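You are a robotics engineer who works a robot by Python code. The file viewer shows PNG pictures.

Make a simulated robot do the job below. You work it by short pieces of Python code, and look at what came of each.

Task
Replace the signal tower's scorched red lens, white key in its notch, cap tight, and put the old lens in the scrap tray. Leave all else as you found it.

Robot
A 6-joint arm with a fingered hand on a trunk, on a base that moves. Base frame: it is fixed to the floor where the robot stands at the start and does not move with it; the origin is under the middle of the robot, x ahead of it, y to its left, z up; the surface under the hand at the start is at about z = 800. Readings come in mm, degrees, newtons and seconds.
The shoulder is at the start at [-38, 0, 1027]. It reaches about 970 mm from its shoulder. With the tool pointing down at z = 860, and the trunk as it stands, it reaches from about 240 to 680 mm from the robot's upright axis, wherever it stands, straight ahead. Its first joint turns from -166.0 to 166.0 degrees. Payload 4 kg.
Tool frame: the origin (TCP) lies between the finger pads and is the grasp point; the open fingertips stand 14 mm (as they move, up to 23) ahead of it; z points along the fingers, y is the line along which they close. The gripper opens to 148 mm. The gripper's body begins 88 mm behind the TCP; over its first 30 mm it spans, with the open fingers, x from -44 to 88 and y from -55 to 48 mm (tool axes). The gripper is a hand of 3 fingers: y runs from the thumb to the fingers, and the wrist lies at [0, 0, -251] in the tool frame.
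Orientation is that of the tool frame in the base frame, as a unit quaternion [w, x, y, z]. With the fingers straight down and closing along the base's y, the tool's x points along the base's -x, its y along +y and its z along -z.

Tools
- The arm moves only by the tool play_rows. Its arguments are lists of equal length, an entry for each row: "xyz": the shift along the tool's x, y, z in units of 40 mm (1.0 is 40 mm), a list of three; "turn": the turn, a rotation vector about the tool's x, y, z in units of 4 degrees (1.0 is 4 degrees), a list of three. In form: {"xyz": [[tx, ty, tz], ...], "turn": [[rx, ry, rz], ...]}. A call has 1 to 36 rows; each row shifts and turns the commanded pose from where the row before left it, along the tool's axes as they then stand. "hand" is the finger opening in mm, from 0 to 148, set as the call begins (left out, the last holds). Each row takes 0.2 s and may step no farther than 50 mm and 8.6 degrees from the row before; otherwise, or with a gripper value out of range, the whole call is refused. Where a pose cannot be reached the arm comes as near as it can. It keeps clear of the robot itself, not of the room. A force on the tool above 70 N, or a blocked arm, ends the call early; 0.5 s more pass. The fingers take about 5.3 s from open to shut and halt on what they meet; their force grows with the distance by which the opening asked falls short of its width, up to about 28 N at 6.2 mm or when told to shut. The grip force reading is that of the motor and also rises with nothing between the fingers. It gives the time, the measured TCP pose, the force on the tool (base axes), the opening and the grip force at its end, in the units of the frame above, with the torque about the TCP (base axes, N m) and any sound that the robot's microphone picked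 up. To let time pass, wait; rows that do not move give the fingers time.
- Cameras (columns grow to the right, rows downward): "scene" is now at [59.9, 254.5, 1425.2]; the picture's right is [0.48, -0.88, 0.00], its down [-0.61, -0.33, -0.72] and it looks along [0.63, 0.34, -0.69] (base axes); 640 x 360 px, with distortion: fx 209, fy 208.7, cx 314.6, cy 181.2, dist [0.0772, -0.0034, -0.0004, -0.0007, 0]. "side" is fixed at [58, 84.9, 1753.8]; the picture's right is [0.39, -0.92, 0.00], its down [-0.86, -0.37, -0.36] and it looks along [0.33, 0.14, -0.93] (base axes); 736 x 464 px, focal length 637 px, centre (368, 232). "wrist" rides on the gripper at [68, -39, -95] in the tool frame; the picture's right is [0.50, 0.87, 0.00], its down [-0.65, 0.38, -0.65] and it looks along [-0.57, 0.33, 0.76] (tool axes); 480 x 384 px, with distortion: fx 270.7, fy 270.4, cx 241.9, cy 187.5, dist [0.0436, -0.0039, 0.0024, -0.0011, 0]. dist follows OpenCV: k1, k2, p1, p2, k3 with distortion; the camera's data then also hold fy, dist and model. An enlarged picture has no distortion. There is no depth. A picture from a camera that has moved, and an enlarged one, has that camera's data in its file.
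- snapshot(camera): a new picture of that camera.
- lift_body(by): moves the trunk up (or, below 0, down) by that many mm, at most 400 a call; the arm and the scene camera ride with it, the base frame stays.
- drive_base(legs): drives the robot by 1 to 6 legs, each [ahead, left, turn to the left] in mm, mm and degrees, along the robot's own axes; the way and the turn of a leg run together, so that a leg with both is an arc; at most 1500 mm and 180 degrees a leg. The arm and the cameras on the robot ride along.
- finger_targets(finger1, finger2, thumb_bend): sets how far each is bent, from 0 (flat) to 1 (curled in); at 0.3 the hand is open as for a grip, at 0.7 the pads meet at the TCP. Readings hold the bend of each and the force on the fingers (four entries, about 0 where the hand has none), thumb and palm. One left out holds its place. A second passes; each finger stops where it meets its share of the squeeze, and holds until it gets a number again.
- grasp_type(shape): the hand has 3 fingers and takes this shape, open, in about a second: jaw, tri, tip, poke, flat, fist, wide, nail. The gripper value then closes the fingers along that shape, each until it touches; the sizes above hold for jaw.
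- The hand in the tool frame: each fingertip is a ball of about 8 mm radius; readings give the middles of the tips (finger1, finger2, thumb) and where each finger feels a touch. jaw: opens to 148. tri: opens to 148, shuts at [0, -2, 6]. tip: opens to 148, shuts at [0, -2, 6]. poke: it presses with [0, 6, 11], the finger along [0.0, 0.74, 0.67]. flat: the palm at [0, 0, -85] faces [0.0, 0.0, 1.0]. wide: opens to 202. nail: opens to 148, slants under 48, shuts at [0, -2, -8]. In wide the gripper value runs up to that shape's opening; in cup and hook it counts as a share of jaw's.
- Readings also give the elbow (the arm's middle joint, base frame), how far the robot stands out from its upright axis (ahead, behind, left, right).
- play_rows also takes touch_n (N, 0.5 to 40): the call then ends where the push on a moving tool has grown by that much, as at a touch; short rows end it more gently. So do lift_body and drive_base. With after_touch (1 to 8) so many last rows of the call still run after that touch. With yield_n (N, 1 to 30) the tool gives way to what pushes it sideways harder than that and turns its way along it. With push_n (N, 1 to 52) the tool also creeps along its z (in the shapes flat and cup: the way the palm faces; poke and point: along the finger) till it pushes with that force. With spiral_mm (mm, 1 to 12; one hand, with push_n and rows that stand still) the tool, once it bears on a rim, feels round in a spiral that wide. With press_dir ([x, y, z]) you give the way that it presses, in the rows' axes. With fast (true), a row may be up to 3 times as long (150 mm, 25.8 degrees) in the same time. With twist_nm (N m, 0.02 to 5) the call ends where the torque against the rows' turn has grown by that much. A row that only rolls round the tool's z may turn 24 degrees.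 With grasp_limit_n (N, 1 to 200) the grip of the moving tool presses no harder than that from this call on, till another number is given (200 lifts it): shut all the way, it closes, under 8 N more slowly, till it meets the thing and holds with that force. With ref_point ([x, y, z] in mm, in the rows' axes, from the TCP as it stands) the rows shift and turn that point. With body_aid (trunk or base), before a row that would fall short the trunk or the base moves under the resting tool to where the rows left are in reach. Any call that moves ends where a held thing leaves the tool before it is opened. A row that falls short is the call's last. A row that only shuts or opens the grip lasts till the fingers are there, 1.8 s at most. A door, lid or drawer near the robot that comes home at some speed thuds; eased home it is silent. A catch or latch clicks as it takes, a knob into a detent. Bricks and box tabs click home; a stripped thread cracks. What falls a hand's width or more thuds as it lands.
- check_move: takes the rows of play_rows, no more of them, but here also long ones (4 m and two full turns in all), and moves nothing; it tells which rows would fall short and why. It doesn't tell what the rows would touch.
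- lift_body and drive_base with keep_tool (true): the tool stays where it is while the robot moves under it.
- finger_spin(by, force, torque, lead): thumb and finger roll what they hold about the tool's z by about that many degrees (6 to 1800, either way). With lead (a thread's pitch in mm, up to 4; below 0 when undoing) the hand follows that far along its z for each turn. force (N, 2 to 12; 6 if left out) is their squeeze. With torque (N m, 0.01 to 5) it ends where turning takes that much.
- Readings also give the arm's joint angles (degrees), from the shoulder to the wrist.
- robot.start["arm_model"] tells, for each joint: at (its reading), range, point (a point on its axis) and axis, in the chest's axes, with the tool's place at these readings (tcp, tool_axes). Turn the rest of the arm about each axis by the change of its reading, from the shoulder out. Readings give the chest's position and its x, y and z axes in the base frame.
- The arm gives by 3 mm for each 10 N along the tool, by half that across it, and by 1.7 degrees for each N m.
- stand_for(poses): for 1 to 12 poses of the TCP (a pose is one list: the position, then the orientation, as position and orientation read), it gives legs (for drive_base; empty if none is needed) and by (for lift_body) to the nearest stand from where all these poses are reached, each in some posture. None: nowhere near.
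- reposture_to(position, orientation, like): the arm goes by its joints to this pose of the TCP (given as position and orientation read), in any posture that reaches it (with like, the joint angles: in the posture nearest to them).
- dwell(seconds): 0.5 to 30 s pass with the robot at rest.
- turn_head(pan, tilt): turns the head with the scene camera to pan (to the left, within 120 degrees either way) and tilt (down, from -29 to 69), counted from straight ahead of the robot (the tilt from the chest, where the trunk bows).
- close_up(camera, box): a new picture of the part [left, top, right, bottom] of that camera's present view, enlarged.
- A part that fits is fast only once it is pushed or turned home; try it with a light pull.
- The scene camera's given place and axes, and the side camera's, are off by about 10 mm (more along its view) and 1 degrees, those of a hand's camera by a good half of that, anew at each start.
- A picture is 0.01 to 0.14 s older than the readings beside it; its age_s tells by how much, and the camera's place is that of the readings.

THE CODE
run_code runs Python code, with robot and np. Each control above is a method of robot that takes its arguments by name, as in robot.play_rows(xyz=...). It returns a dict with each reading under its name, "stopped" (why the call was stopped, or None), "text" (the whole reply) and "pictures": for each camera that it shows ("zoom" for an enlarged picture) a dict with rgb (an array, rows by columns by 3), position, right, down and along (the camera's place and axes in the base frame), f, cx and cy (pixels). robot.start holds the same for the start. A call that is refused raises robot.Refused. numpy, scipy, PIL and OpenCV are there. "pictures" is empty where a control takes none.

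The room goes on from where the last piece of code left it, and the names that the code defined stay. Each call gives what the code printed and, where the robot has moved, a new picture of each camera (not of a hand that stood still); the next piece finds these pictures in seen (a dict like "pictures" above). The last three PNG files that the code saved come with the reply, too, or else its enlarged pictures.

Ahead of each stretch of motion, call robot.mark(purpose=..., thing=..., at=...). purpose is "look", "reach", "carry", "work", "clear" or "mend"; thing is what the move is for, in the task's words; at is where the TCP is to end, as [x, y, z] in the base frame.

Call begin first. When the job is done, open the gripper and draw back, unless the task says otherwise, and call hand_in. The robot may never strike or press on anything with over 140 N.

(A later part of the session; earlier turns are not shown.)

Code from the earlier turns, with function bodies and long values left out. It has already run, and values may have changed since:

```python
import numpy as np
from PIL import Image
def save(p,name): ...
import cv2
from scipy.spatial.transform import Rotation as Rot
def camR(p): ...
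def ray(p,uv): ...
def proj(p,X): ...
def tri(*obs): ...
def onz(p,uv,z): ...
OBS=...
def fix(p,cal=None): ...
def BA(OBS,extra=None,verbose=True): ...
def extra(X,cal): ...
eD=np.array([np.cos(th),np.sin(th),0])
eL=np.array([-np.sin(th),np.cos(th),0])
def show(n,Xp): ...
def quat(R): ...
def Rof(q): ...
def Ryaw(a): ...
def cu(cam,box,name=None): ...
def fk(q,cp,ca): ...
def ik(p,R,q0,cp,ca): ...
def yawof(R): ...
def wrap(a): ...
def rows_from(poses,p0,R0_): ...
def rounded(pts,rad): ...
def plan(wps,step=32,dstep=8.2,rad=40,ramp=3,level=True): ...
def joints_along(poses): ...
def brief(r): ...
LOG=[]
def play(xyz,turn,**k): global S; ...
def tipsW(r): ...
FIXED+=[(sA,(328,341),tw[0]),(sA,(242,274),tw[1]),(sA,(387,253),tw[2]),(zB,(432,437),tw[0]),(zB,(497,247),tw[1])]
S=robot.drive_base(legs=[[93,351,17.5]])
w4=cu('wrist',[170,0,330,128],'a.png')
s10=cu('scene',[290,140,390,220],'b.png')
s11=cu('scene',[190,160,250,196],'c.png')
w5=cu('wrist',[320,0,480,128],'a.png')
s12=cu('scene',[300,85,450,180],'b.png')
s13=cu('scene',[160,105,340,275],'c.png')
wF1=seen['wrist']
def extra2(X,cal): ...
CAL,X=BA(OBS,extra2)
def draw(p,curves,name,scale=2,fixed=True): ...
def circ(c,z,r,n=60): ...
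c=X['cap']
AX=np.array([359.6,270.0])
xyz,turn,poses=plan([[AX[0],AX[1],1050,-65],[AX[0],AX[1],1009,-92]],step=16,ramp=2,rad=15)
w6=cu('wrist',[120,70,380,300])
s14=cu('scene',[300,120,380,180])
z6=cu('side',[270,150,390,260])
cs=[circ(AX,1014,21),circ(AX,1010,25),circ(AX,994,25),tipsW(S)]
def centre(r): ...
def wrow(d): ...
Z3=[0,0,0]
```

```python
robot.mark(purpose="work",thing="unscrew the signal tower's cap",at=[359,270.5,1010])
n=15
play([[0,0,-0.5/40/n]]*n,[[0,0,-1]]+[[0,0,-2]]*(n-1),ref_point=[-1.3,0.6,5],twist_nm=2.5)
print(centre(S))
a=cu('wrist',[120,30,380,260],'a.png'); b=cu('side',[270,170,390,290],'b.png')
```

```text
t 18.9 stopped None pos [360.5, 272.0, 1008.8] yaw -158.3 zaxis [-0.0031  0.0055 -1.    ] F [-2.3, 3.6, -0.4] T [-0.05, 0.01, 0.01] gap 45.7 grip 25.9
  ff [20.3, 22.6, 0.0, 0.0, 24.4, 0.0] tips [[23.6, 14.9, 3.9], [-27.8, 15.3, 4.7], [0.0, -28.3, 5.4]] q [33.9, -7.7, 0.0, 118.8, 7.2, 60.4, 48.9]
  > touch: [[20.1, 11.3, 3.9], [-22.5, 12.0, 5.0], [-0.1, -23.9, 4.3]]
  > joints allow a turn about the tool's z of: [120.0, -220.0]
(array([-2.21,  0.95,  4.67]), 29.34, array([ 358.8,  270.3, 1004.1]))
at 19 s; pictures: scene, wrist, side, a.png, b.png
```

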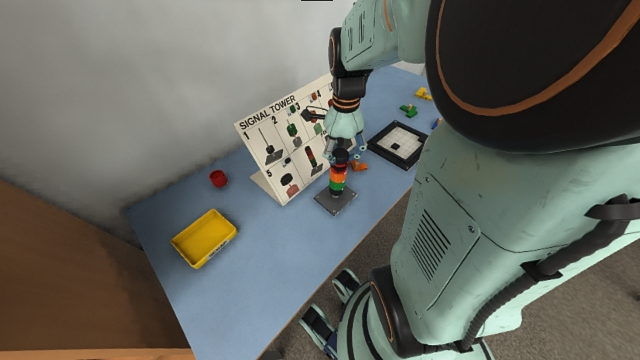

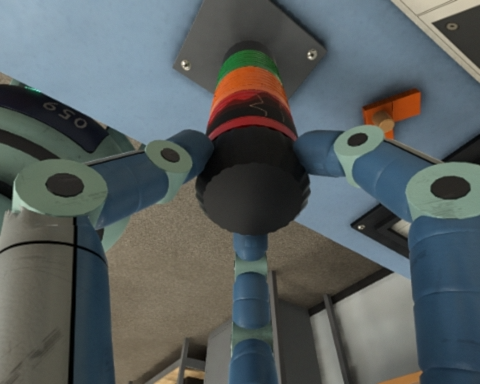

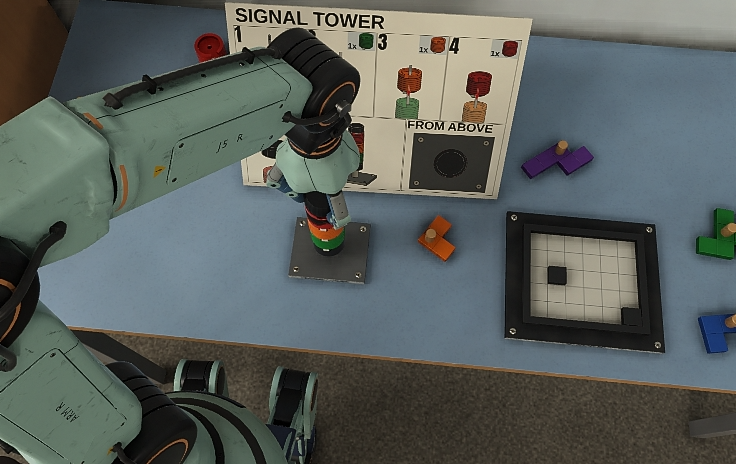

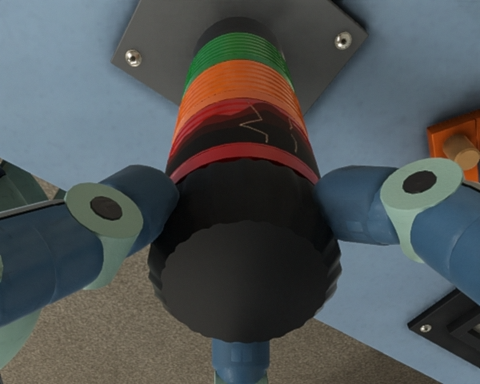

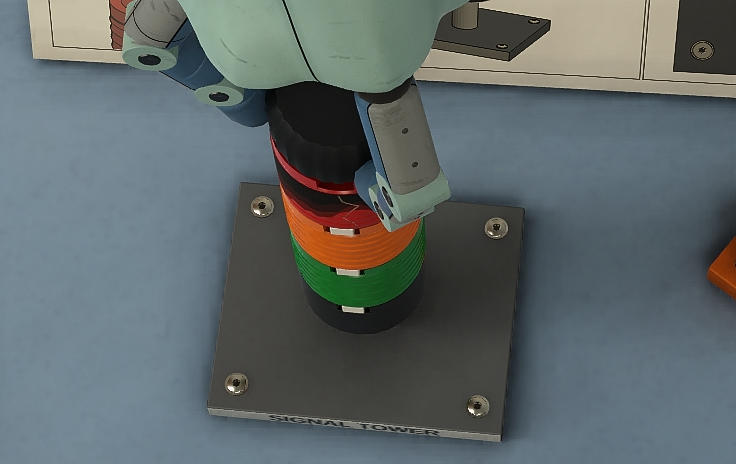

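```python
n=26
play([[0,0,-2.4/40/n]]*n,[[0,0,-214/4/n]]*n,ref_point=[-1.6,0.8,5],twist_nm=2.0)
print(centre(S))
a=cu('wrist',[120,30,380,260],'a.png'); b=cu('side',[270,170,390,290],'b.png'); c=cu('scene',[310,135,370,185],'c.png')
```

```text
t 24.4 stopped None pos [358.5, 268.6, 1008.9] yaw 55.2 zaxis [-0.0054  0.0017 -1.    ] F [-3.1, 2.2, -4.9] T [0.06, 0.0, -0.02] gap 45.6 grip 24.6
  ff [21.0, 25.7, 0.1, 0.0, 18.8, 0.0] tips [[24.2, 15.3, 5.0], [-27.2, 16.3, 5.1], [0.0, -28.3, 5.4]] q [34.4, -7.7, 0.0, 118.6, 7.0, 60.7, -165.1]
  > touch: [[18.8, 13.2, 5.0], [-22.8, 12.4, 5.5], [0.0, -23.1, 5.2]]
  > joints allow a turn about the tool's z of: [330.0, 0.0]
(array([-1.78,  1.21,  5.17]), 29.56, array([ 358.5,  270.8, 1003.7]))
at 24 s; pictures: scene, wrist, side, a.png, b.png, c.png
```

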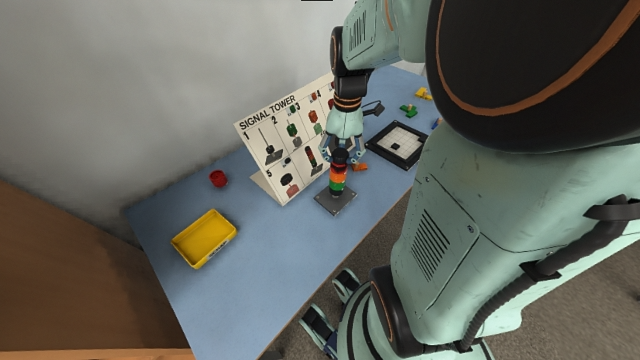

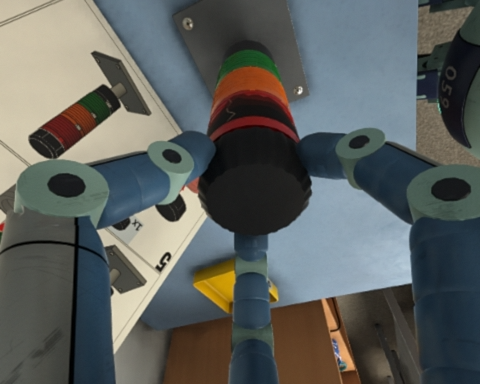

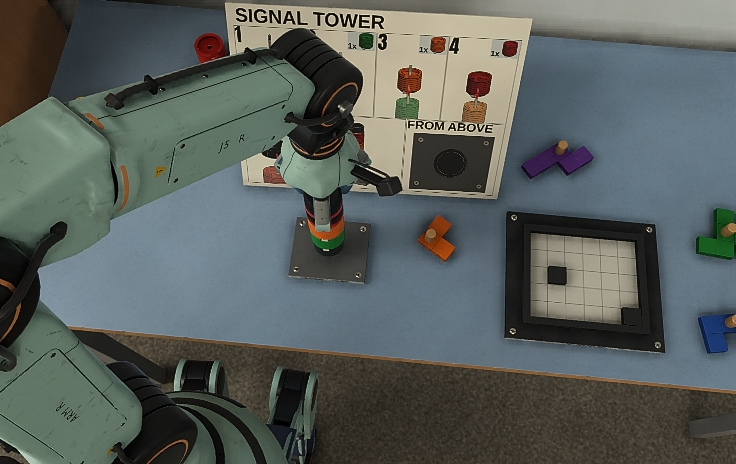

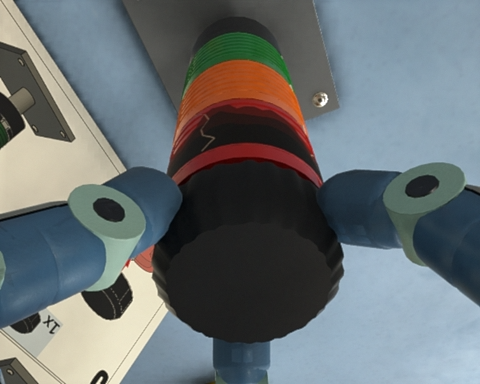

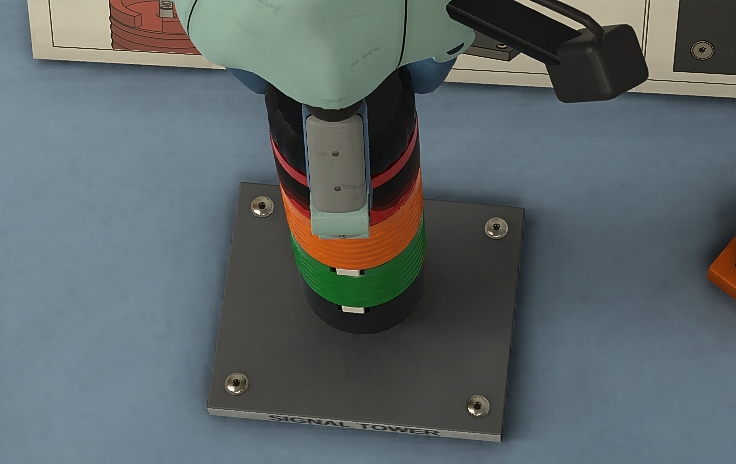

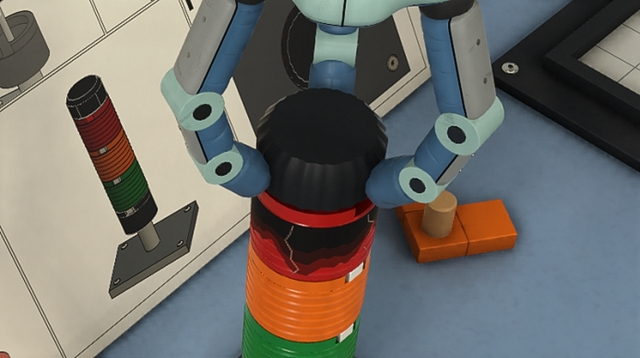

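```python
AX=np.array([358.7,270.7])
def tiltR(zx,zy): return Rot.from_rotvec(np.cross([0,0,-1],[zx,zy,-1])).as_matrix()
CMD=[np.array([359.05,268.3,1010.9]),tiltR(-0.005,0.003)@Ryaw(55.4)]
def play(xyz,turn,**k):
    global S
    S=robot.play_rows(xyz=xyz,turn=turn,**k); LOG.append(S); brief(S)
    ref=np.array(k.get('ref_point',[0,0,0]),float)
    if S['stopped'] is None and 'push_n' not in k and 'yield_n' not in k:
        p,R=CMD
        for d,t in zip(xyz,turn):
            q=p+R@ref+R@(np.array(d)*40); R=R@Rot.from_rotvec(np.radians(np.array(t)*4.)).as_matrix(); p=q-R@ref
        CMD[:]=[p,R]
    else:
        F=np.array(S['contact_force']); CMD[:]=[np.array(S['position'])-F*[.15,.15,.3],Rof(S['orientation'])]
    print('  cmd',CMD[0].round(1),round(yawof(CMD[1]),1))
    return S
def rewind(deg,target,hand=62):
    """open, then roll by deg about tool z, re-centring on the way"""
    s=np.sign(deg); p,R=CMD
    x1,t1=rows_from([(np.array(target,float),Ryaw(yawof(R)-8*s))],p,R)
    rest=abs(deg)-8-16-12; n=int(np.ceil(rest/23.5))
    xyz=[Z3,Z3]+x1+[Z3]*(n+2); turn=[Z3,Z3]+t1+[[0,0,4*s]]+[[0,0,s*rest/n/4]]*n+[[0,0,3*s]]
    return play(xyz,[[float(v) for v in t] for t in turn],hand=hand)
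rewind(330,[AX[0],AX[1],1009.3])
play([Z3]*4,[Z3]*4,hand=40); print(centre(S))
```

```text
t 29.4 stopped None pos [358.9, 270.7, 1009.5] yaw 85.2 zaxis [ 0.0012 -0.0043 -1.    ] F [-0.1, -0.3, 1.1] T [0.01, 0.01, 0.02] gap 62.0 grip 0.0
  ff [0.0, 0.0, 0.0, 0.0, 0.0, 0.0] tips [[33.2, 19.0, 5.9], [-34.4, 20.2, 6.3], [-0.3, -38.8, 6.3]] q [34.0, -8.2, 0.0, 119.0, 6.7, 60.2, 165.5]
  > joints allow a turn about the tool's z of: [0.0, -330.0]
  cmd [ 358.7  270.7 1009.3] 85.4
t 31.2 stopped None pos [359.5, 269.7, 1009.5] yaw 85.5 zaxis [ 0.0012 -0.0043 -1.    ] F [-0.4, -1.1, 0.6] T [0.03, 0.04, 0.02] gap 45.3 grip 24.3
  ff [22.5, 22.1, 0.1, 0.0, 22.5, 0.0] tips [[23.9, 14.9, 5.3], [-25.5, 15.4, 4.8], [-0.1, -28.4, 4.5]] q [33.9, -8.1, 0.0, 119.0, 6.7, 60.2, 165.2]
  > mean force: [0.2, -0.28, 0.14]
  > touch: [[20.3, 12.0, 5.0], [-22.0, 12.7, 4.8], [0.7, -23.5, 5.1]]
  > joints allow a turn about the tool's z of: [0.0, -330.0]
  cmd [ 358.7  270.7 1009.3] 85.4
(array([-0.95,  0.37,  4.87]), 28.78, array([ 359.2,  270.7, 1004.6]))
at 31 s; pictures: scene, wrist, side
```

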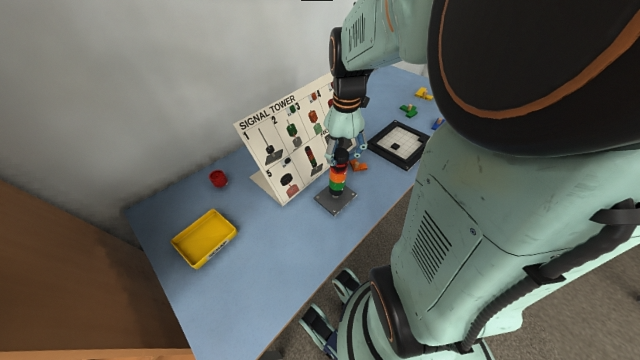

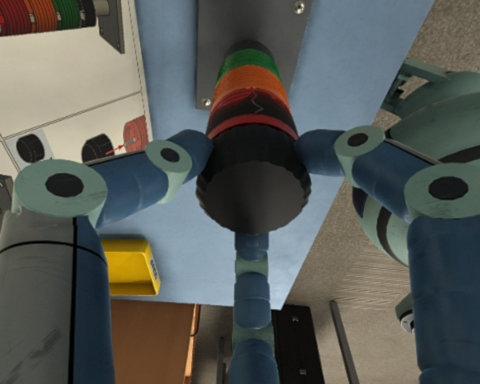

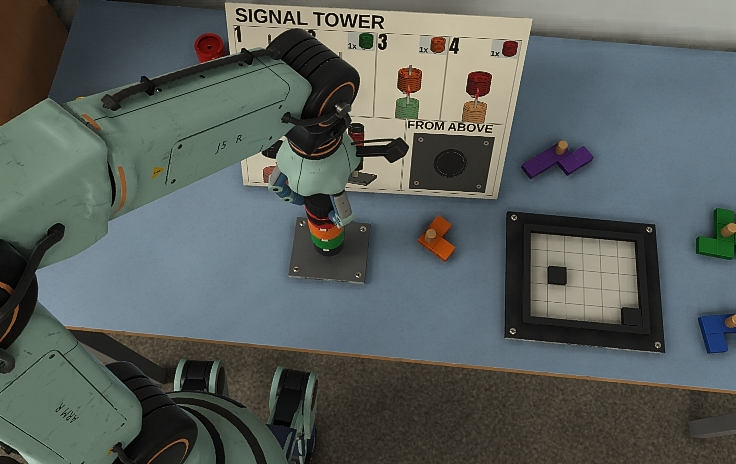

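```python
turned=330
def unscrew():
    global turned
    for i in range(3):
        up=2.2 if i==0 else 0.4
        play([[0,0,-up/40]]+[Z3]*7,[[0,0,-2]]+[[0,0,-102/7/4]]*7,twist_nm=2.0)
        turned+=110; print('turned',turned,centre(S))
        if S['stopped'] or S['contact_force'][2]>-2.0: break
unscrew()
```

```text
t 33.2 stopped None pos [359.7, 271.6, 1010.1] yaw -164.7 zaxis [-2.e-03 -3.e-04 -1.e+00] F [1.0, 3.5, -4.4] T [-0.02, 0.01, -0.07] gap 45.5 grip 25.8
  ff [22.0, 20.3, 0.0, 0.0, 23.8, 0.0] tips [[25.8, 14.2, 4.9], [-25.5, 15.4, 4.8], [-0.7, -28.7, 5.0]] q [33.9, -8.1, 0.0, 118.9, 6.9, 60.3, 55.2]
  > touch: [[19.5, 12.4, 5.5], [-22.3, 12.2, 5.1], [0.5, -24.3, 4.6]]
  > joints allow a turn about the tool's z of: [110.0, -220.0]
  cmd [ 358.7  270.7 1011.5] -164.6
turned 440 (array([-0.18,  0.61,  4.9 ]), 29.32, array([ 359.7,  271. , 1005.2]))
t 35.3 stopped None pos [357.7, 271.4, 1010.4] yaw -54.5 zaxis [ 1.0e-04  4.5e-03 -1.0e+00] F [-4.0, 5.9, -4.4] T [0.01, 0.0, -0.06] gap 45.6 grip 25.2
  ff [25.1, 20.1, 0.0, 0.1, 22.5, 0.0] tips [[25.6, 13.2, 4.6], [-25.0, 14.4, 5.3], [-0.7, -28.7, 5.0]] q [34.1, -8.1, 0.0, 119.0, 7.0, 60.4, -55.1]
  > touch: [[21.3, 12.1, 5.2], [-20.9, 11.9, 5.4], [-0.6, -24.7, 4.4]]
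  > joints allow a turn about the tool's z of: [220.0, -110.0]
  cmd [ 358.7  270.7 1011.9] -54.6
turned 550 (array([-0.03,  0.08,  4.97]), 28.79, array([ 357.8,  271.4, 1005.4]))
t 37.3 stopped None pos [358.6, 271.1, 1011.0] yaw 55.4 zaxis [-9.0e-04  1.8e-03 -1.0e+00] F [-1.4, 0.9, -6.0] T [0.0, 0.02, -0.02] gap 45.6 grip 24.8
  ff [22.2, 22.4, 0.1, 0.1, 21.3, 0.1] tips [[24.6, 14.8, 5.3], [-25.5, 15.6, 5.7], [-0.7, -28.7, 5.0]] q [34.1, -8.2, 0.0, 118.9, 6.9, 60.6, -165.0]
  > touch: [[20.1, 12.9, 5.4], [-22.3, 12.2, 5.1], [-0.1, -23.5, 5.1]]
  > joints allow a turn about the tool's z of: [330.0, 0.0]
  cmd [ 358.7  270.7 1012.3] 55.4
turned 660 (array([-0.69,  0.4 ,  5.33]), 29.1, array([ 358.7,  271.9, 1005.7]))
at 37 s; pictures: scene, wrist, side
```

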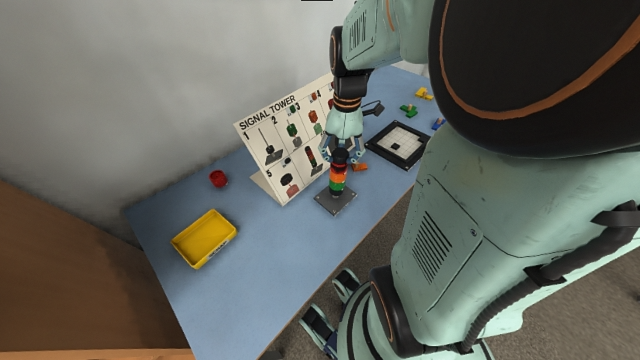

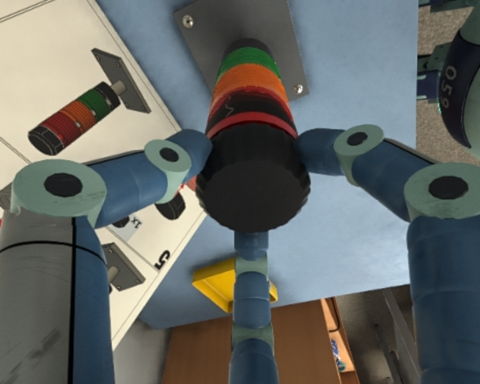

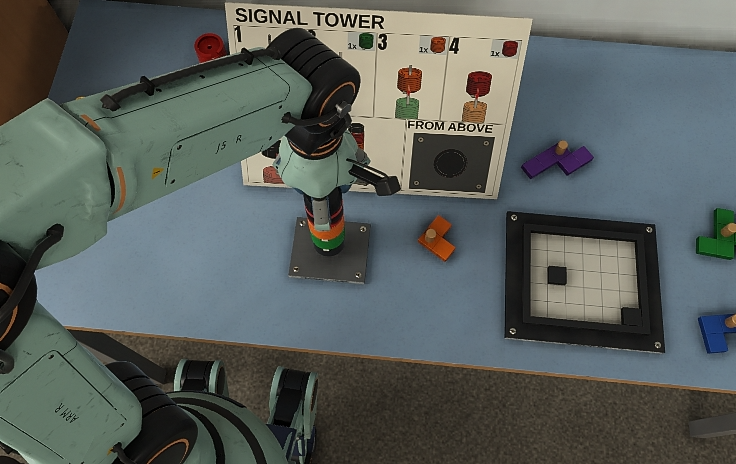

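```python
c2=cu('scene',[310,135,370,185]); a2=cu('wrist',[120,30,380,260])
def bright(p): return (255*(np.asarray(p['rgb'])/255.)**0.6).astype(np.uint8)
Image.fromarray(np.hstack([bright(c)[:,180:460],bright(c2)[:,180:460]])).resize((1120,716)).save('a.png')
Image.fromarray(np.hstack([bright(a),bright(a2)])).save('b.png')
```

```text
at 37 s; pictures: a.png, b.png
```

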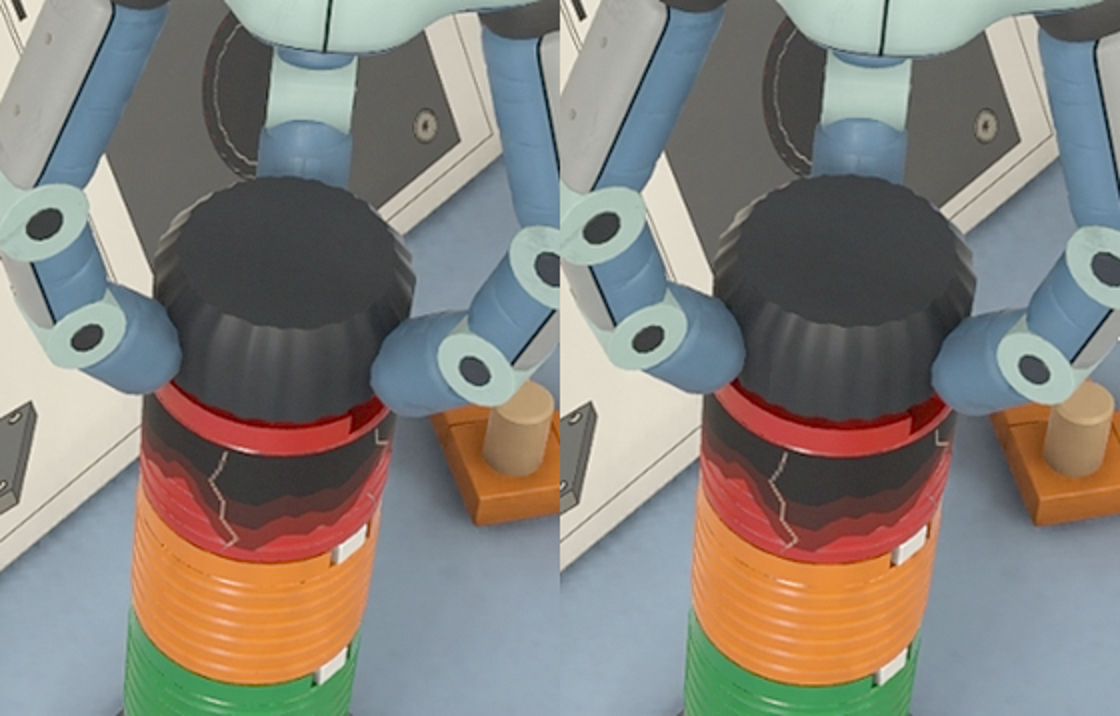

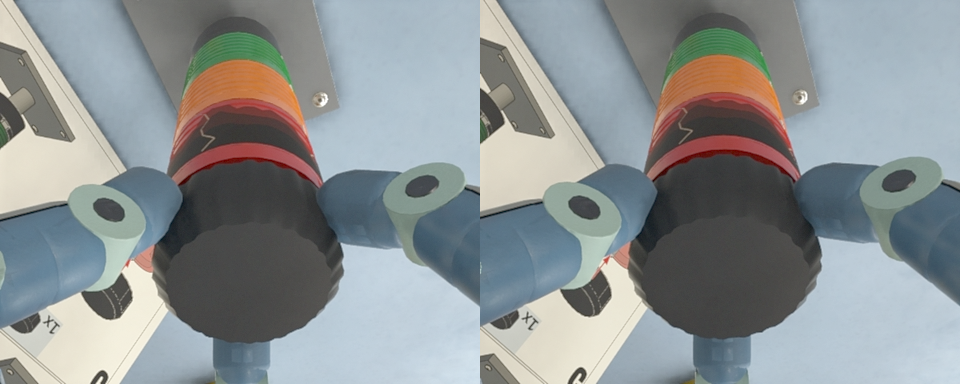

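```python
def rect(p,centre_,w=70,h=130,res=0.1):
    q=fix(p); v=np.array(centre_)-q['position']; v[2]=0; v/=np.linalg.norm(v); rt=np.array([v[1],-v[0],0])
    us=np.arange(-w/2,w/2,res); zs=np.arange(h/2,-h/2,-res); U,Zz=np.meshgrid(us,zs)
    Pw=np.array(centre_)+U[...,None]*rt+Zz[...,None]*np.array([0,0,1.])
    uv=proj(q,Pw.reshape(-1,3)).reshape(U.shape+(2,)).astype(np.float32)
    return cv2.remap(bright(p),uv[...,0],uv[...,1],cv2.INTER_CUBIC)
def shift(A,B,box,m=60):
    x0,y0,x1,y1=box; T=A[y0:y1,x0:x1]; r_=cv2.matchTemplate(B[y0-m:y1+m,x0-m:x1+m],T,cv2.TM_CCOEFF_NORMED)
    _,v,_,l=cv2.minMaxLoc(r_); return (l[0]-m)/10,-(l[1]-m)/10,round(v,2)
ims=[rect(p,[AX[0],AX[1],985]) for p in (s10,s14,c,c2)]
Image.fromarray(np.hstack(ims)).resize((1400,650)).save('a.png')
for im in ims[1:]: print('cap',shift(ims[0],im,(270,520,450,660)),'lens',shift(ims[0],im,(250,950,560,1220)))
print('cap',shift(ims[2],ims[3],(150,400,550,680)),'lens',shift(ims[2],ims[3],(150,900,560,1220)))
```

```text
cap (0.4, 0.0, 0.75) lens (0.2, 0.0, 0.99)
cap (-0.2, 0.9, 0.84) lens (0.5, 0.0, 0.98)
cap (-0.2, 1.9, 0.78) lens (0.5, 0.1, 0.98)
cap (0.4, 1.0, 0.92) lens (0.0, 0.1, 1.0)
at 37 s; pictures: a.png
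```

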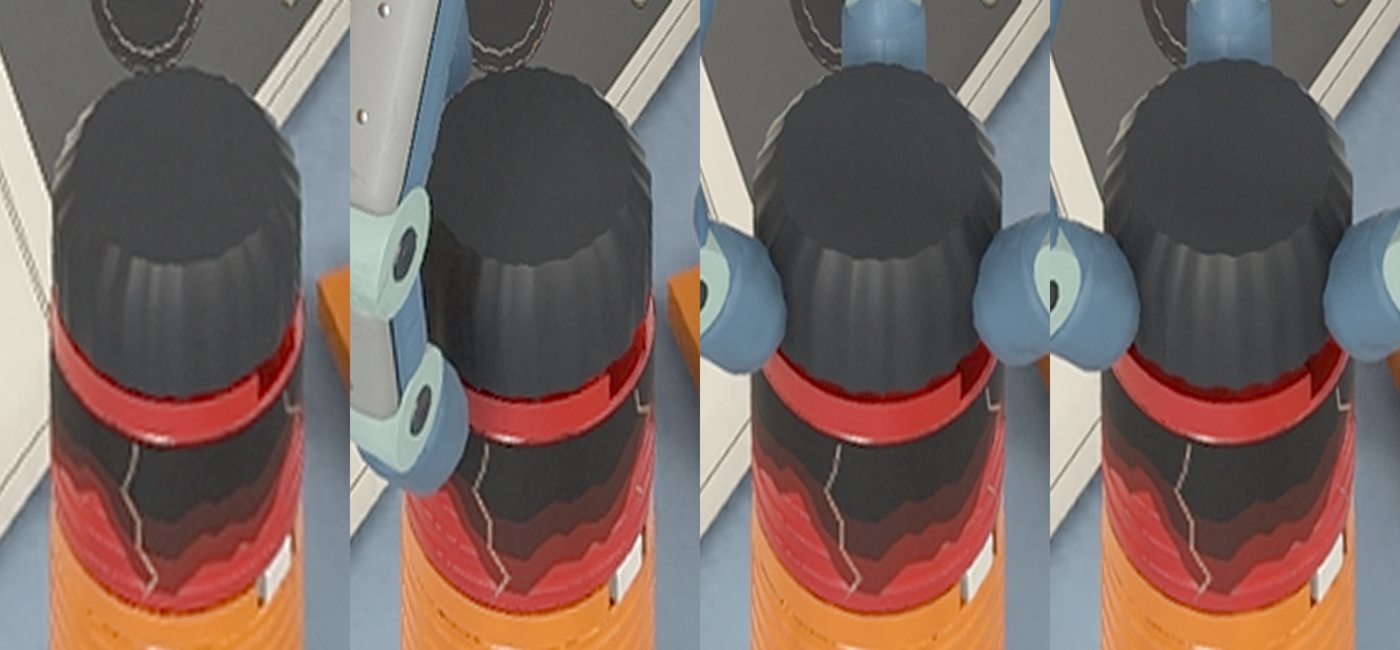

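```python
AX=np.array([358.7,271.2])
rewind(330,[AX[0],AX[1],1010.3])
play([Z3]*2,[Z3]*2,hand=40); print(centre(S))
unscrew()
```

```text
t 42.4 stopped None pos [357.8, 270.0, 1012.0] yaw 84.9 zaxis [ 0.  0. -1.] F [0.6, -0.2, 0.1] T [-0.03, -0.01, -0.01] gap 61.6 grip 0.1
  ff [0.0, 0.0, 0.0, 0.1, 0.0, 0.0] tips [[33.9, 20.1, 5.3], [-34.0, 19.7, 6.8], [-0.5, -38.7, 6.0]] q [34.0, -8.2, 0.0, 118.8, 6.8, 60.6, 165.8]
  > joints allow a turn about the tool's z of: [0.0, -330.0]
  cmd [ 358.7  271.2 1010.3] 85.4
t 43.6 stopped None pos [358.8, 272.2, 1010.0] yaw 85.2 zaxis [-0.0014  0.0015 -1.    ] F [1.5, 0.2, 0.2] T [0.0, 0.02, 0.04] gap 47.3 grip 28.0
  ff [22.9, 23.0, 0.1, 0.0, 24.1, 0.0] tips [[24.8, 14.3, 4.5], [-24.9, 14.3, 4.7], [-1.0, -30.0, 3.6]] q [33.9, -8.1, 0.0, 118.8, 6.8, 60.6, 165.5]
  > mean force: [0.09, 0.12, 0.19]
  > touch: [[21.7, 13.4, 5.3], [-21.4, 12.1, 5.1], [-0.4, -24.4, 3.8]]
  > joints allow a turn about the tool's z of: [0.0, -330.0]
  cmd [ 358.7  271.2 1010.3] 85.4
(array([-0.05, -0.89,  4.27]), 29.13, array([ 359.7,  272.2, 1005.7]))
t 45.7 stopped None pos [358.6, 271.6, 1011.7] yaw -164.5 zaxis [ 0.0023 -0.0017 -1.    ] F [1.8, 2.9, -4.7] T [0.07, -0.01, -0.07] gap 47.3 grip 28.5
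  ff [23.0, 22.5, 0.0, 0.0, 25.0, 0.0] tips [[24.8, 14.3, 4.5], [-25.4, 14.5, 5.0], [-1.0, -30.0, 3.6]] q [34.0, -8.3, 0.0, 119.0, 6.7, 60.4, 55.2]
  > touch: [[21.4, 12.3, 4.7], [-21.7, 10.2, 5.1], [0.1, -24.3, 4.1]]
  > joints allow a turn about the tool's z of: [110.0, -220.0]
  cmd [ 358.7  271.2 1012.5] -164.6
turned 770 (array([-0.36, -0.71,  4.37]), 29.3, array([ 358.1,  272.2, 1007.3]))
t 47.9 stopped None pos [358.4, 271.8, 1012.0] yaw -54.8 zaxis [ 0.0054  0.0017 -1.    ] F [0.2, 0.2, -4.9] T [0.04, 0.05, -0.04] gap 47.1 grip 28.2
  ff [24.2, 23.5, 0.0, 0.0, 23.3, 0.0] tips [[24.8, 14.3, 4.5], [-25.4, 14.5, 5.0], [-1.0, -30.0, 3.6]] q [34.1, -8.5, 0.0, 119.1, 7.1, 60.2, -54.9]
  > touch: [[20.6, 11.9, 4.5], [-21.6, 11.9, 5.2], [0.0, -23.6, 4.2]]
  > joints allow a turn about the tool's z of: [220.0, -110.0]
  cmd [ 358.7  271.2 1012.9] -54.6
turned 880 (array([-0.36, -0.71,  4.37]), 29.3, array([ 358.1,  271.1, 1007.6]))
t 49.9 stopped None pos [359.1, 270.1, 1011.9] yaw 55.3 zaxis [-9.0e-04  1.8e-03 -1.0e+00] F [-0.3, 0.3, -4.5] T [-0.01, 0.01, -0.04] gap 47.1 grip 28.2
  ff [24.5, 23.9, 0.0, 0.0, 22.4, 0.0] tips [[25.4, 14.8, 5.4], [-25.1, 15.2, 4.5], [-1.0, -30.0, 3.6]] q [34.0, -8.2, 0.0, 118.7, 6.9, 60.8, -164.9]
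  > touch: [[21.0, 13.2, 5.5], [-21.1, 11.9, 5.1], [-0.1, -23.5, 4.0]]
  > joints allow a turn about the tool's z of: [330.0, 0.0]
  cmd [ 358.7  271.2 1013.3] 55.4
turned 990 (array([ 0.03, -0.43,  4.5 ]), 29.59, array([ 359.4,  269.8, 1007.4]))
at 50 s; pictures: scene, wrist, side
```

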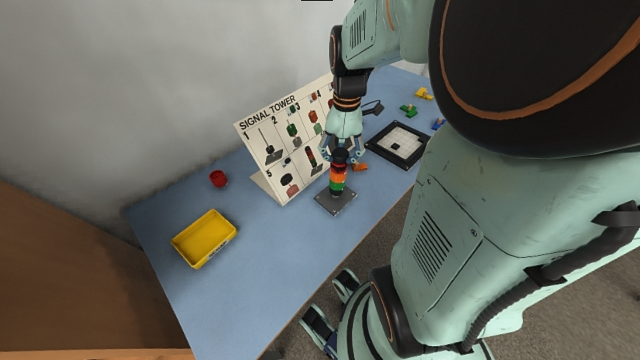

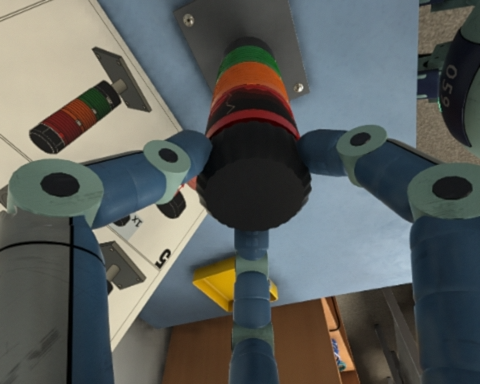

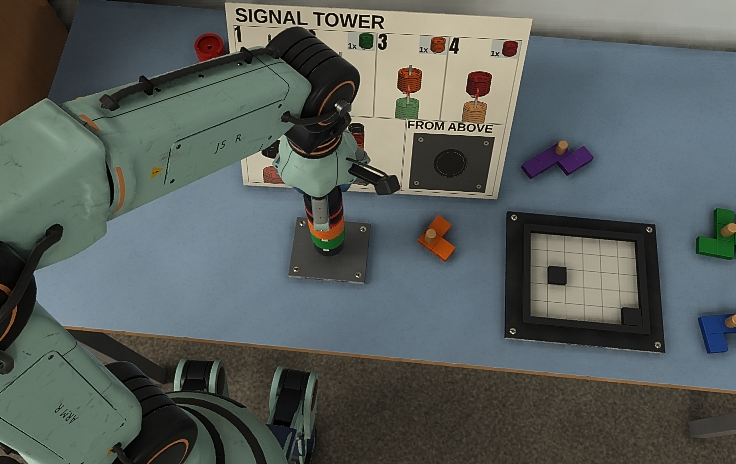

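```python
c3=cu('scene',[310,135,370,185]); ims.append(rect(c3,[358.7,270.7,985]))
print('cap',shift(ims[3],ims[4],(150,400,550,680)),'lens',shift(ims[3],ims[4],(150,900,560,1220)))
rewind(330,[AX[0],AX[1],1011.2])
play([Z3]*2,[Z3]*2,hand=40); print(centre(S))
unscrew()
```

```text
cap (-0.3, 1.0, 0.92) lens (0.0, 0.0, 1.0)
t 54.9 stopped None pos [359.1, 269.7, 1011.8] yaw 85.1 zaxis [ 0.0043  0.0012 -1.    ] F [-0.4, 0.0, 0.4] T [0.02, 0.01, -0.01] gap 61.7 grip 0.1
  ff [0.0, 0.1, 0.0, 0.1, 0.0, 0.1] tips [[34.3, 20.1, 5.7], [-33.4, 20.4, 5.3], [-0.6, -39.0, 6.3]] q [34.2, -8.3, 0.0, 118.8, 7.1, 60.5, 165.2]
  > joints allow a turn about the tool's z of: [0.0, -330.0]
  cmd [ 358.7  271.2 1011.2] 85.4
t 56.0 stopped None pos [358.4, 270.9, 1010.2] yaw 85.1 zaxis [ 0.0043  0.0012 -1.    ] F [-1.3, -0.4, 0.6] T [-0.04, 0.0, 0.04] gap 46.3 grip 28.3
  ff [23.8, 23.8, 0.0, 0.1, 23.0, 0.1] tips [[25.1, 13.9, 4.7], [-25.1, 15.1, 4.4], [0.5, -29.0, 5.2]] q [34.2, -8.3, 0.0, 118.9, 7.1, 60.5, 165.2]
  > mean force: [-0.51, 0.27, -0.09]
  > touch: [[20.4, 12.6, 4.8], [-21.0, 11.6, 5.1], [-0.3, -24.1, 4.6]]
  > joints allow a turn about the tool's z of: [0.0, -330.0]
  cmd [ 358.7  271.2 1011.2] 85.4
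(array([-0.35, -0.01,  4.77]), 29.0, array([ 358.5,  271.3, 1005.4]))
t 58.0 stopped None pos [358.7, 271.1, 1014.5] yaw -164.9 zaxis [ 0.0099  0.0013 -0.9999] F [-0.5, -0.5, 0.2] T [0.01, 0.01, -0.02] gap 46.3 grip 28.0
  ff [23.9, 24.8, 0.0, 0.0, 23.8, 0.0] tips [[25.1, 13.9, 4.7], [-25.3, 13.8, 5.0], [0.5, -29.0, 5.2]] q [34.0, -8.6, 0.0, 118.7, 7.0, 60.7, 55.4]
  > touch: [[20.0, 12.2, 5.6], [-21.8, 12.5, 4.9], [0.9, -24.1, 4.8]]
  > joints allow a turn about the tool's z of: [110.0, -220.0]
  cmd [ 358.7  271.2 1013.4] -164.6
turned 1100 (array([-0.07, -0.17,  4.97]), 28.84, array([ 358.6,  271.3, 1009.5]))
at 58 s; pictures: scene, wrist, side, 091_zoom.png
```

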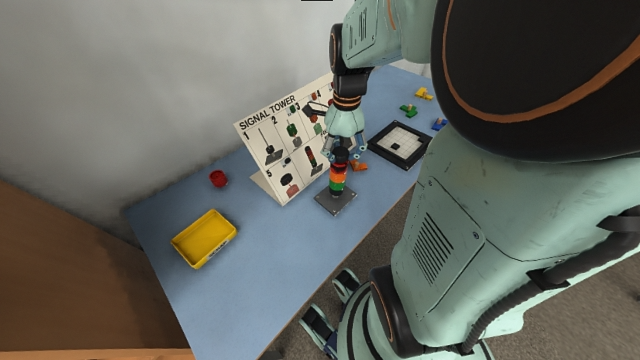

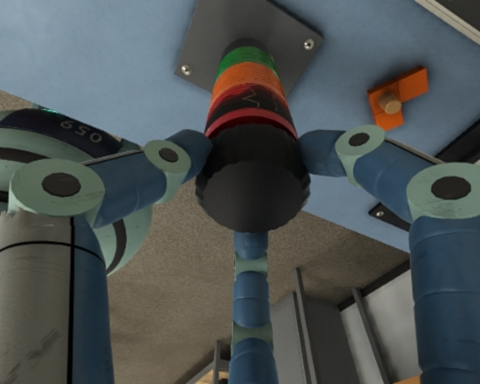

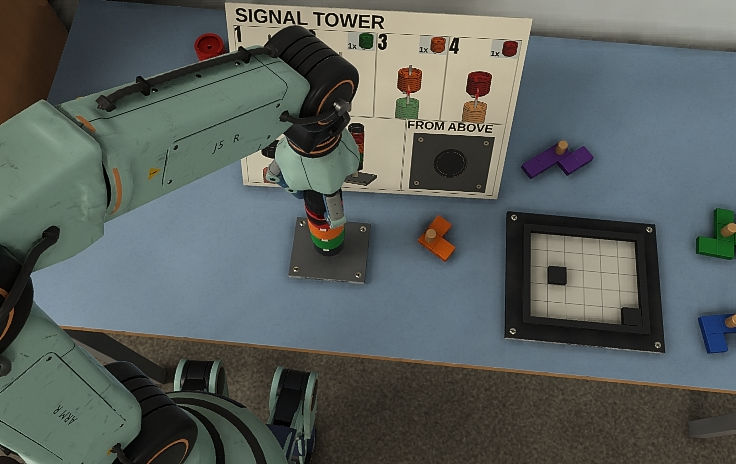

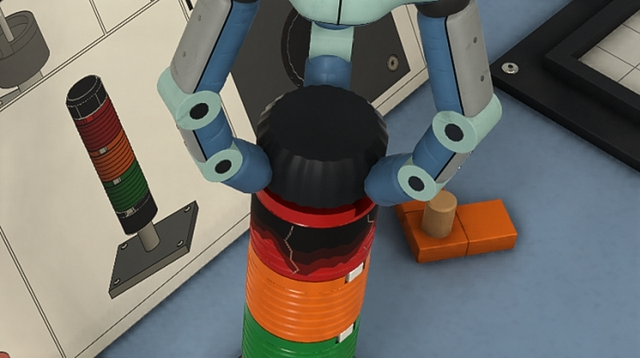

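```python
def plan(wps,step=32,dstep=8.2,rad=40,ramp=3,level=True):
    p0,Rn=CMD; y0=yawof(Rn)
    P=rounded([np.r_[p0,0]]+list(wps),rad); d=np.diff(P,axis=0)
    s=np.r_[0,np.cumsum(np.maximum(np.linalg.norm(d[:,:3],axis=1)/step,np.abs(d[:,3])/dstep)+1e-9)]
    n=1
    while True:
        w=np.minimum(1,np.minimum(np.arange(1,n+1),np.arange(n,0,-1))/ramp)
        if w.sum()>=s[-1]: break
        n+=1
    t=np.cumsum(w)/w.sum()
    Q=np.stack([np.interp(t*s[-1],s,P[:,k]) for k in range(4)],1)
    e=Rot.from_matrix(Rn@Ryaw(y0).T).as_rotvec()
    poses=[(q[:3],Rot.from_rotvec(e*((1-ti) if level else 1)).as_matrix()@Ryaw(y0+q[3])) for q,ti in zip(Q,t)]
    return rows_from(poses,p0,Rn)+(poses,)
def go(wps,step=32,rad=40,ramp=3,dry=False,**k):
    xyz,turn,poses=plan(wps,step=step,rad=rad,ramp=ramp)
    t=robot.check_move(xyz=xyz,turn=turn)['text']
    if dry or not t.startswith('every row'):
        print(len(xyz),t); J=joints_along(poses); print(J.min(0).round(),J.max(0).round())
        if dry: return poses
        raise RuntimeError('not in reach')
    return play(xyz,turn,**k)
def TL(d,l): return (d*eD+l*eL)[:2]
capref=cu('wrist',[150,70,350,250]); Scapref=S
PARK=TL(440,330); print(PARK)
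robot.mark(purpose="carry",thing="signal tower's cap",at=[PARK[0],PARK[1],815])
go([[*AX,1027,0]],step=4,ramp=1,touch_n=8)
if S['stopped'] is None:
    go([[*AX,1062,3],[*TL(438,300),1050,40],[*PARK,930,62],[*PARK,838,75]],rad=[22,70,50])
    a=cu('wrist',[150,70,350,250],'a.png')
    u,v=proj(fix(dict(S['pictures']['scene'],cam='scene')),[*PARK,820])[0]; b=cu('scene',[u-35,v-22,u+35,v+22],'b.png')
```

```text
[320.40254449 447.03714553]
t 59.2 stopped None pos [359.5, 269.5, 1027.3] yaw -165.2 zaxis [ 0.0062 -0.0012 -1.    ] F [0.0, 0.4, 0.0] T [0.02, -0.02, 0.02] gap 46.3 grip 28.2
  ff [25.3, 24.5, 0.0, 0.0, 23.3, 0.0] tips [[25.1, 13.9, 4.7], [-24.4, 14.7, 5.1], [0.5, -29.0, 5.2]] q [34.5, -9.3, 0.0, 117.2, 6.9, 63.0, 55.5]
  > touch: [[20.5, 11.7, 4.4], [-21.1, 11.8, 5.1], [0.0, -24.2, 5.1]]
  > joints allow a turn about the tool's z of: [110.0, -220.0]
  cmd [ 358.7  271.2 1027. ] -164.6
t 62.5 stopped None pos [322.0, 447.6, 838.4] yaw -89.9 zaxis [ 0.0014 -0.0014 -1.    ] F [-0.5, -0.8, 0.0] T [0.01, -0.02, -0.02] gap 46.3 grip 27.7
  ff [24.7, 25.0, 0.0, 0.0, 23.2, 0.0] tips [[24.4, 13.5, 5.1], [-24.4, 14.7, 5.1], [-0.8, -29.1, 4.3]] q [-0.1, 5.0, 0.0, 136.3, -0.3, 27.9, 17.8]
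  > touch: [[19.5, 12.3, 5.3], [-22.3, 12.6, 5.3], [0.0, -24.2, 4.1]]
  > joints allow a turn about the tool's z of: [150.0, -190.0]
  cmd [320.4 447.  838. ] -89.6
Traceback (most recent call last):
  File "code27", line 31, in <module>
    u,v=proj(fix(dict(S['pictures']['scene'],cam='scene')),[*PARK,820])[0]; b=cu('scene',[u-35,v-22,u+35,v+22],'b.png')
                      ~~~~~~~~~~~~~^^^^^^^^^
KeyError: 'scene'
at 62 s; pictures: scene, wrist, side, a.png
```

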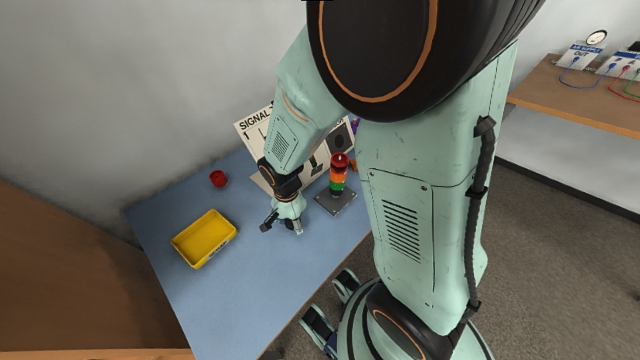

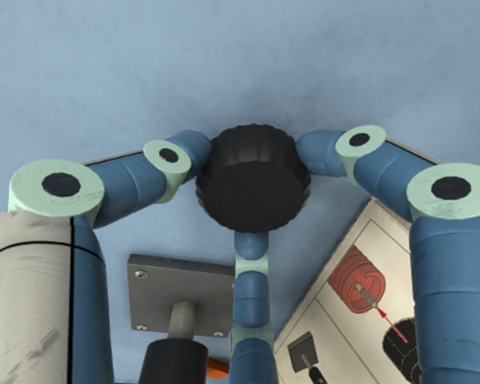

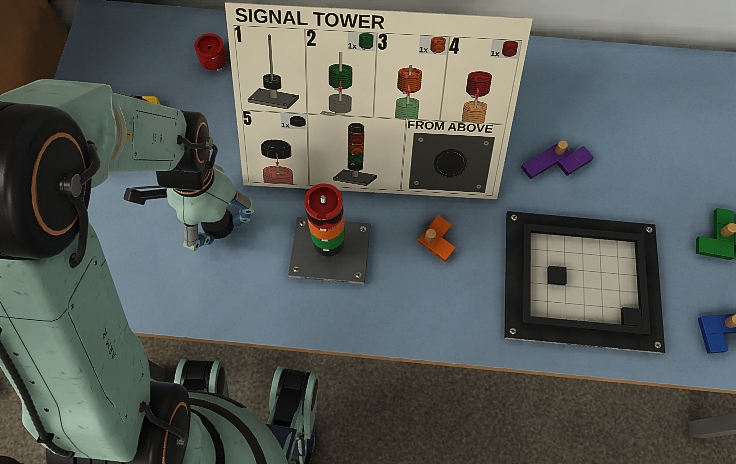

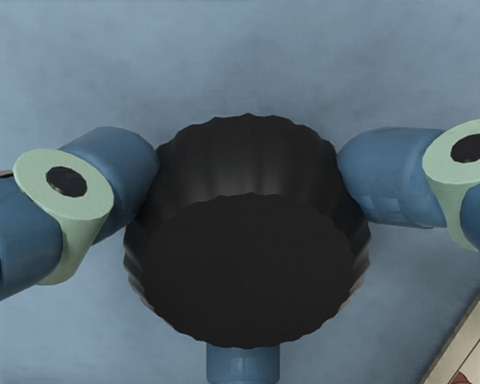

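```python
def look(cam,Xp,half,name=None):
    p=robot.snapshot(camera=cam)['pictures'][cam]; p['cam']=cam
    u,v=proj(fix(p),Xp)[0]; H,W=p['rgb'].shape[:2]; hw=half*W/H
    u=min(max(u,hw),W-hw); v=min(max(v,half),H-half)
    return cu(cam,[u-hw,v-half,u+hw,v+half],name)
play([wrow([0,0,-4.5])]*4+[wrow([0,0,-1.3])]*9,[Z3]*13,touch_n=3)
Spark=S
a=look('side',[*PARK,815],38,'a.png')
zr=look('side',[*AX,975],38,'b.png'); sr=look('scene',[*AX,975],24,'c.png')
```

```text
t 65.3 stopped stopped in row 12: the force on the tool changed by as much as was asked; the commanded pose now lies on the row's line, as far along as the tool got pos [322.2, 447.1, 814.1] yaw -90.0 zaxis [ 0.0028 -0.0028 -1.    ] F [0.0, -0.6, 1.0] T [-0.04, -0.02, 0.0] gap 46.8 grip 28.2
  ff [26.2, 27.1, 0.1, 0.0, 23.5, 0.0] tips [[24.6, 13.9, 5.3], [-24.4, 14.7, 5.1], [-0.1, -28.8, 4.6]] q [0.1, 8.8, 0.0, 137.1, -0.4, 23.3, 17.7]
  > touch: [[20.8, 11.8, 4.5], [-21.3, 12.6, 5.1], [-0.3, -23.6, 5.1]]
  > joints allow a turn about the tool's z of: [150.0, -190.0]
  > stopped in row 12: the force on the tool changed by as much as was asked; the commanded pose now lies on the row's line, as far along as the tool got
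  cmd [322.2 447.2 813.8] -90.0
at 65 s; pictures: scene, wrist, side, a.png, b.png, c.png
```

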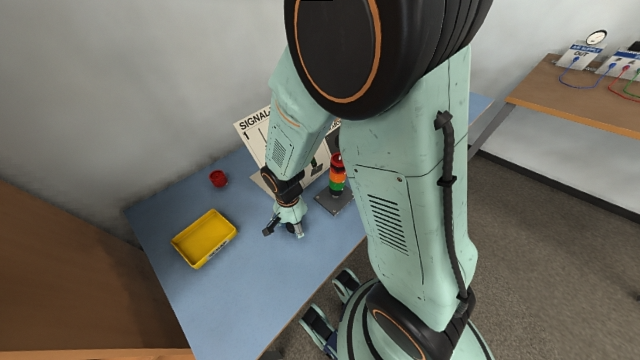

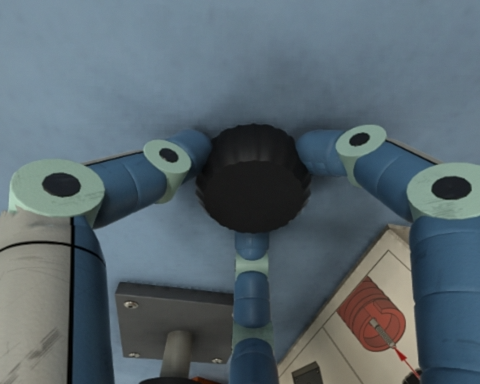

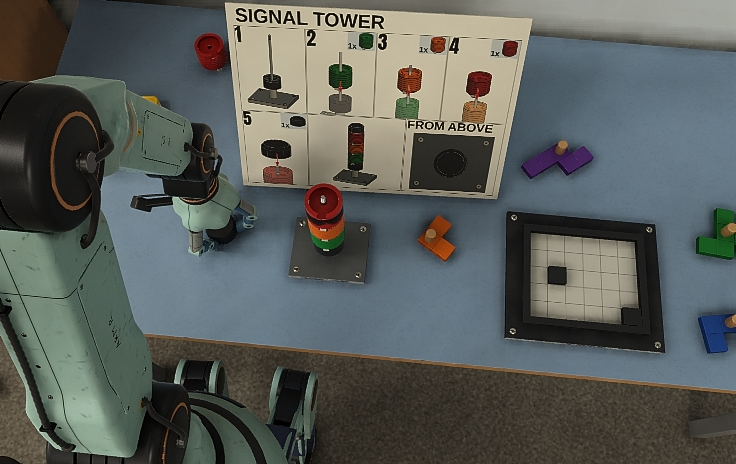

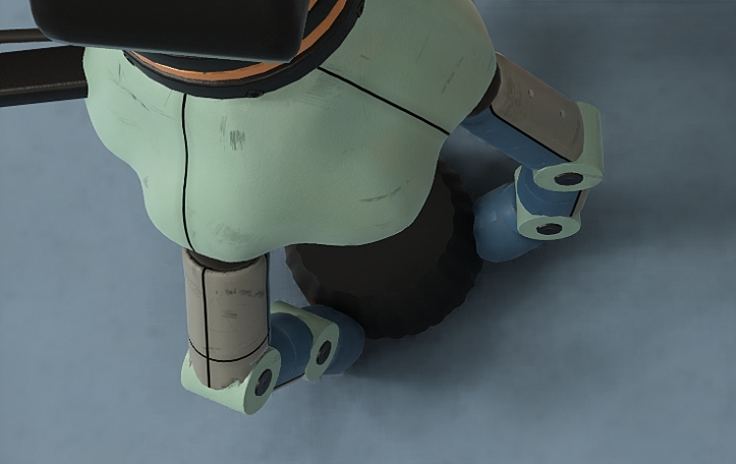

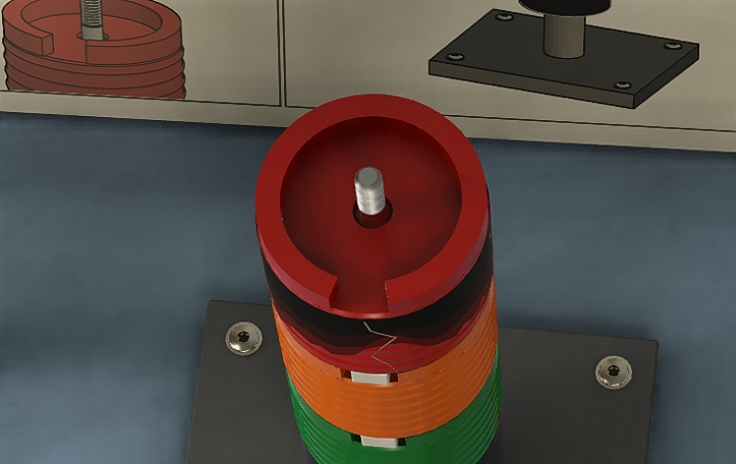

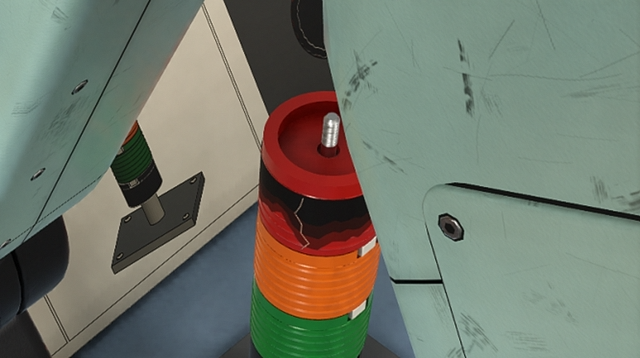

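```python
print('rod tip',tri((fix(zr),(368,175)),(fix(sr),(331,116))),'floor',tri((fix(zr),(372,211)),(fix(sr),(329,150))),'key',tri((fix(zr),(370,379)),(fix(sr),(368,246))))
CMD[:]=[np.array([*PARK,814.1]),Ryaw(-89.6)]
def play(xyz,turn,**k):
    global S
    S=robot.play_rows(xyz=xyz,turn=turn,**k); LOG.append(S); brief(S)
    ref=np.array(k.get('ref_point',[0,0,0]),float)
    p,R=CMD; path=[(p,R)]
    for d,t in zip(xyz,turn):
        q0=p+R@ref; dq=R@(np.array(d)*40); Ra=R
        for f in np.linspace(.05,1,20):
            R=Ra@Rot.from_rotvec(np.radians(np.array(t)*4.*f)).as_matrix(); p=q0+f*dq-R@ref; path.append((p,R))
    pm=np.array(S['position']); Rm=Rof(S['orientation'])
    if S['stopped'] is not None:
        p,R=min(path,key=lambda e:np.linalg.norm(e[0]-pm)+2*np.degrees(Rot.from_matrix(e[1]@Rm.T).magnitude()))
    if 'push_n' in k: p=np.array([p[0],p[1],pm[2]-0.3*S['contact_force'][2]])
    CMD[:]=[p,R]
    print('  cmd',CMD[0].round(1),round(yawof(CMD[1]),1))
    return S
robot.mark(purpose="clear",thing="signal tower's cap",at=[PARK[0],PARK[1],900])
play([Z3],[Z3],hand=64)
robot.mark(purpose="reach",thing="scorched red lens",at=[AX[0],AX[1],984])
YL=-16.0; dy=YL+89.6
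go([[*PARK,930,10],[*TL(438,300),1050,35],[*AX,1058,dy-3],[*AX,984,dy]],rad=[50,70,24],hand=70)
wo=cu('wrist',[130,30,370,240],'a.png'); b=look('scene',[*AX,975],24,'b.png'); c=look('side',[*PARK,815],38,'c.png'); zpark=c
```

```text
rod tip (array([ 359.6,  269.7, 1005.6]), [0.1, 0.1]) floor (array([358.9, 269.5, 988.3]), [0.2, 0.2]) key (array([335.9, 261.8, 951.5]), [0.2, 0.2])
t 66.4 stopped None pos [321.6, 447.0, 814.8] yaw -89.8 zaxis [ 0.0042 -0.0014 -1.    ] F [-1.3, 0.3, 3.2] T [-0.01, -0.04, 0.02] gap 65.7 grip 0.0
  ff [1.4, 1.9, 0.1, 0.0, 0.4, 0.0] tips [[35.7, 21.1, 6.1], [-36.3, 21.4, 6.0], [0.1, -39.9, 6.2]] q [0.1, 8.7, 0.0, 137.1, -0.4, 23.4, 17.6]
  > mean force: [-0.47, 0.26, 1.97]
  > touch: [[37.0, 19.8, 14.6], [-37.2, 19.9, 14.8], -]
  > joints allow a turn about the tool's z of: [150.0, -190.0]
  cmd [320.4 447.  814.1] -89.6
t 70.0 stopped None pos [359.7, 272.5, 985.2] yaw -16.2 zaxis [ 0.0037 -0.0025 -1.    ] F [0.8, -0.4, -0.2] T [-0.03, 0.0, 0.01] gap 70.3 grip 0.1
  ff [0.0, 0.0, 0.1, 0.1, 0.0, 0.1] tips [[37.2, 21.9, 6.1], [-37.6, 22.1, 6.6], [-0.6, -43.6, 5.3]] q [33.3, -6.5, 0.0, 121.6, 7.2, 55.7, -93.1]
  > joints allow a turn about the tool's z of: [260.0, -80.0]
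  cmd [358.7 271.2 984. ] -16.0
at 70 s; pictures: scene, wrist, side, a.png, b.png, c.png
```

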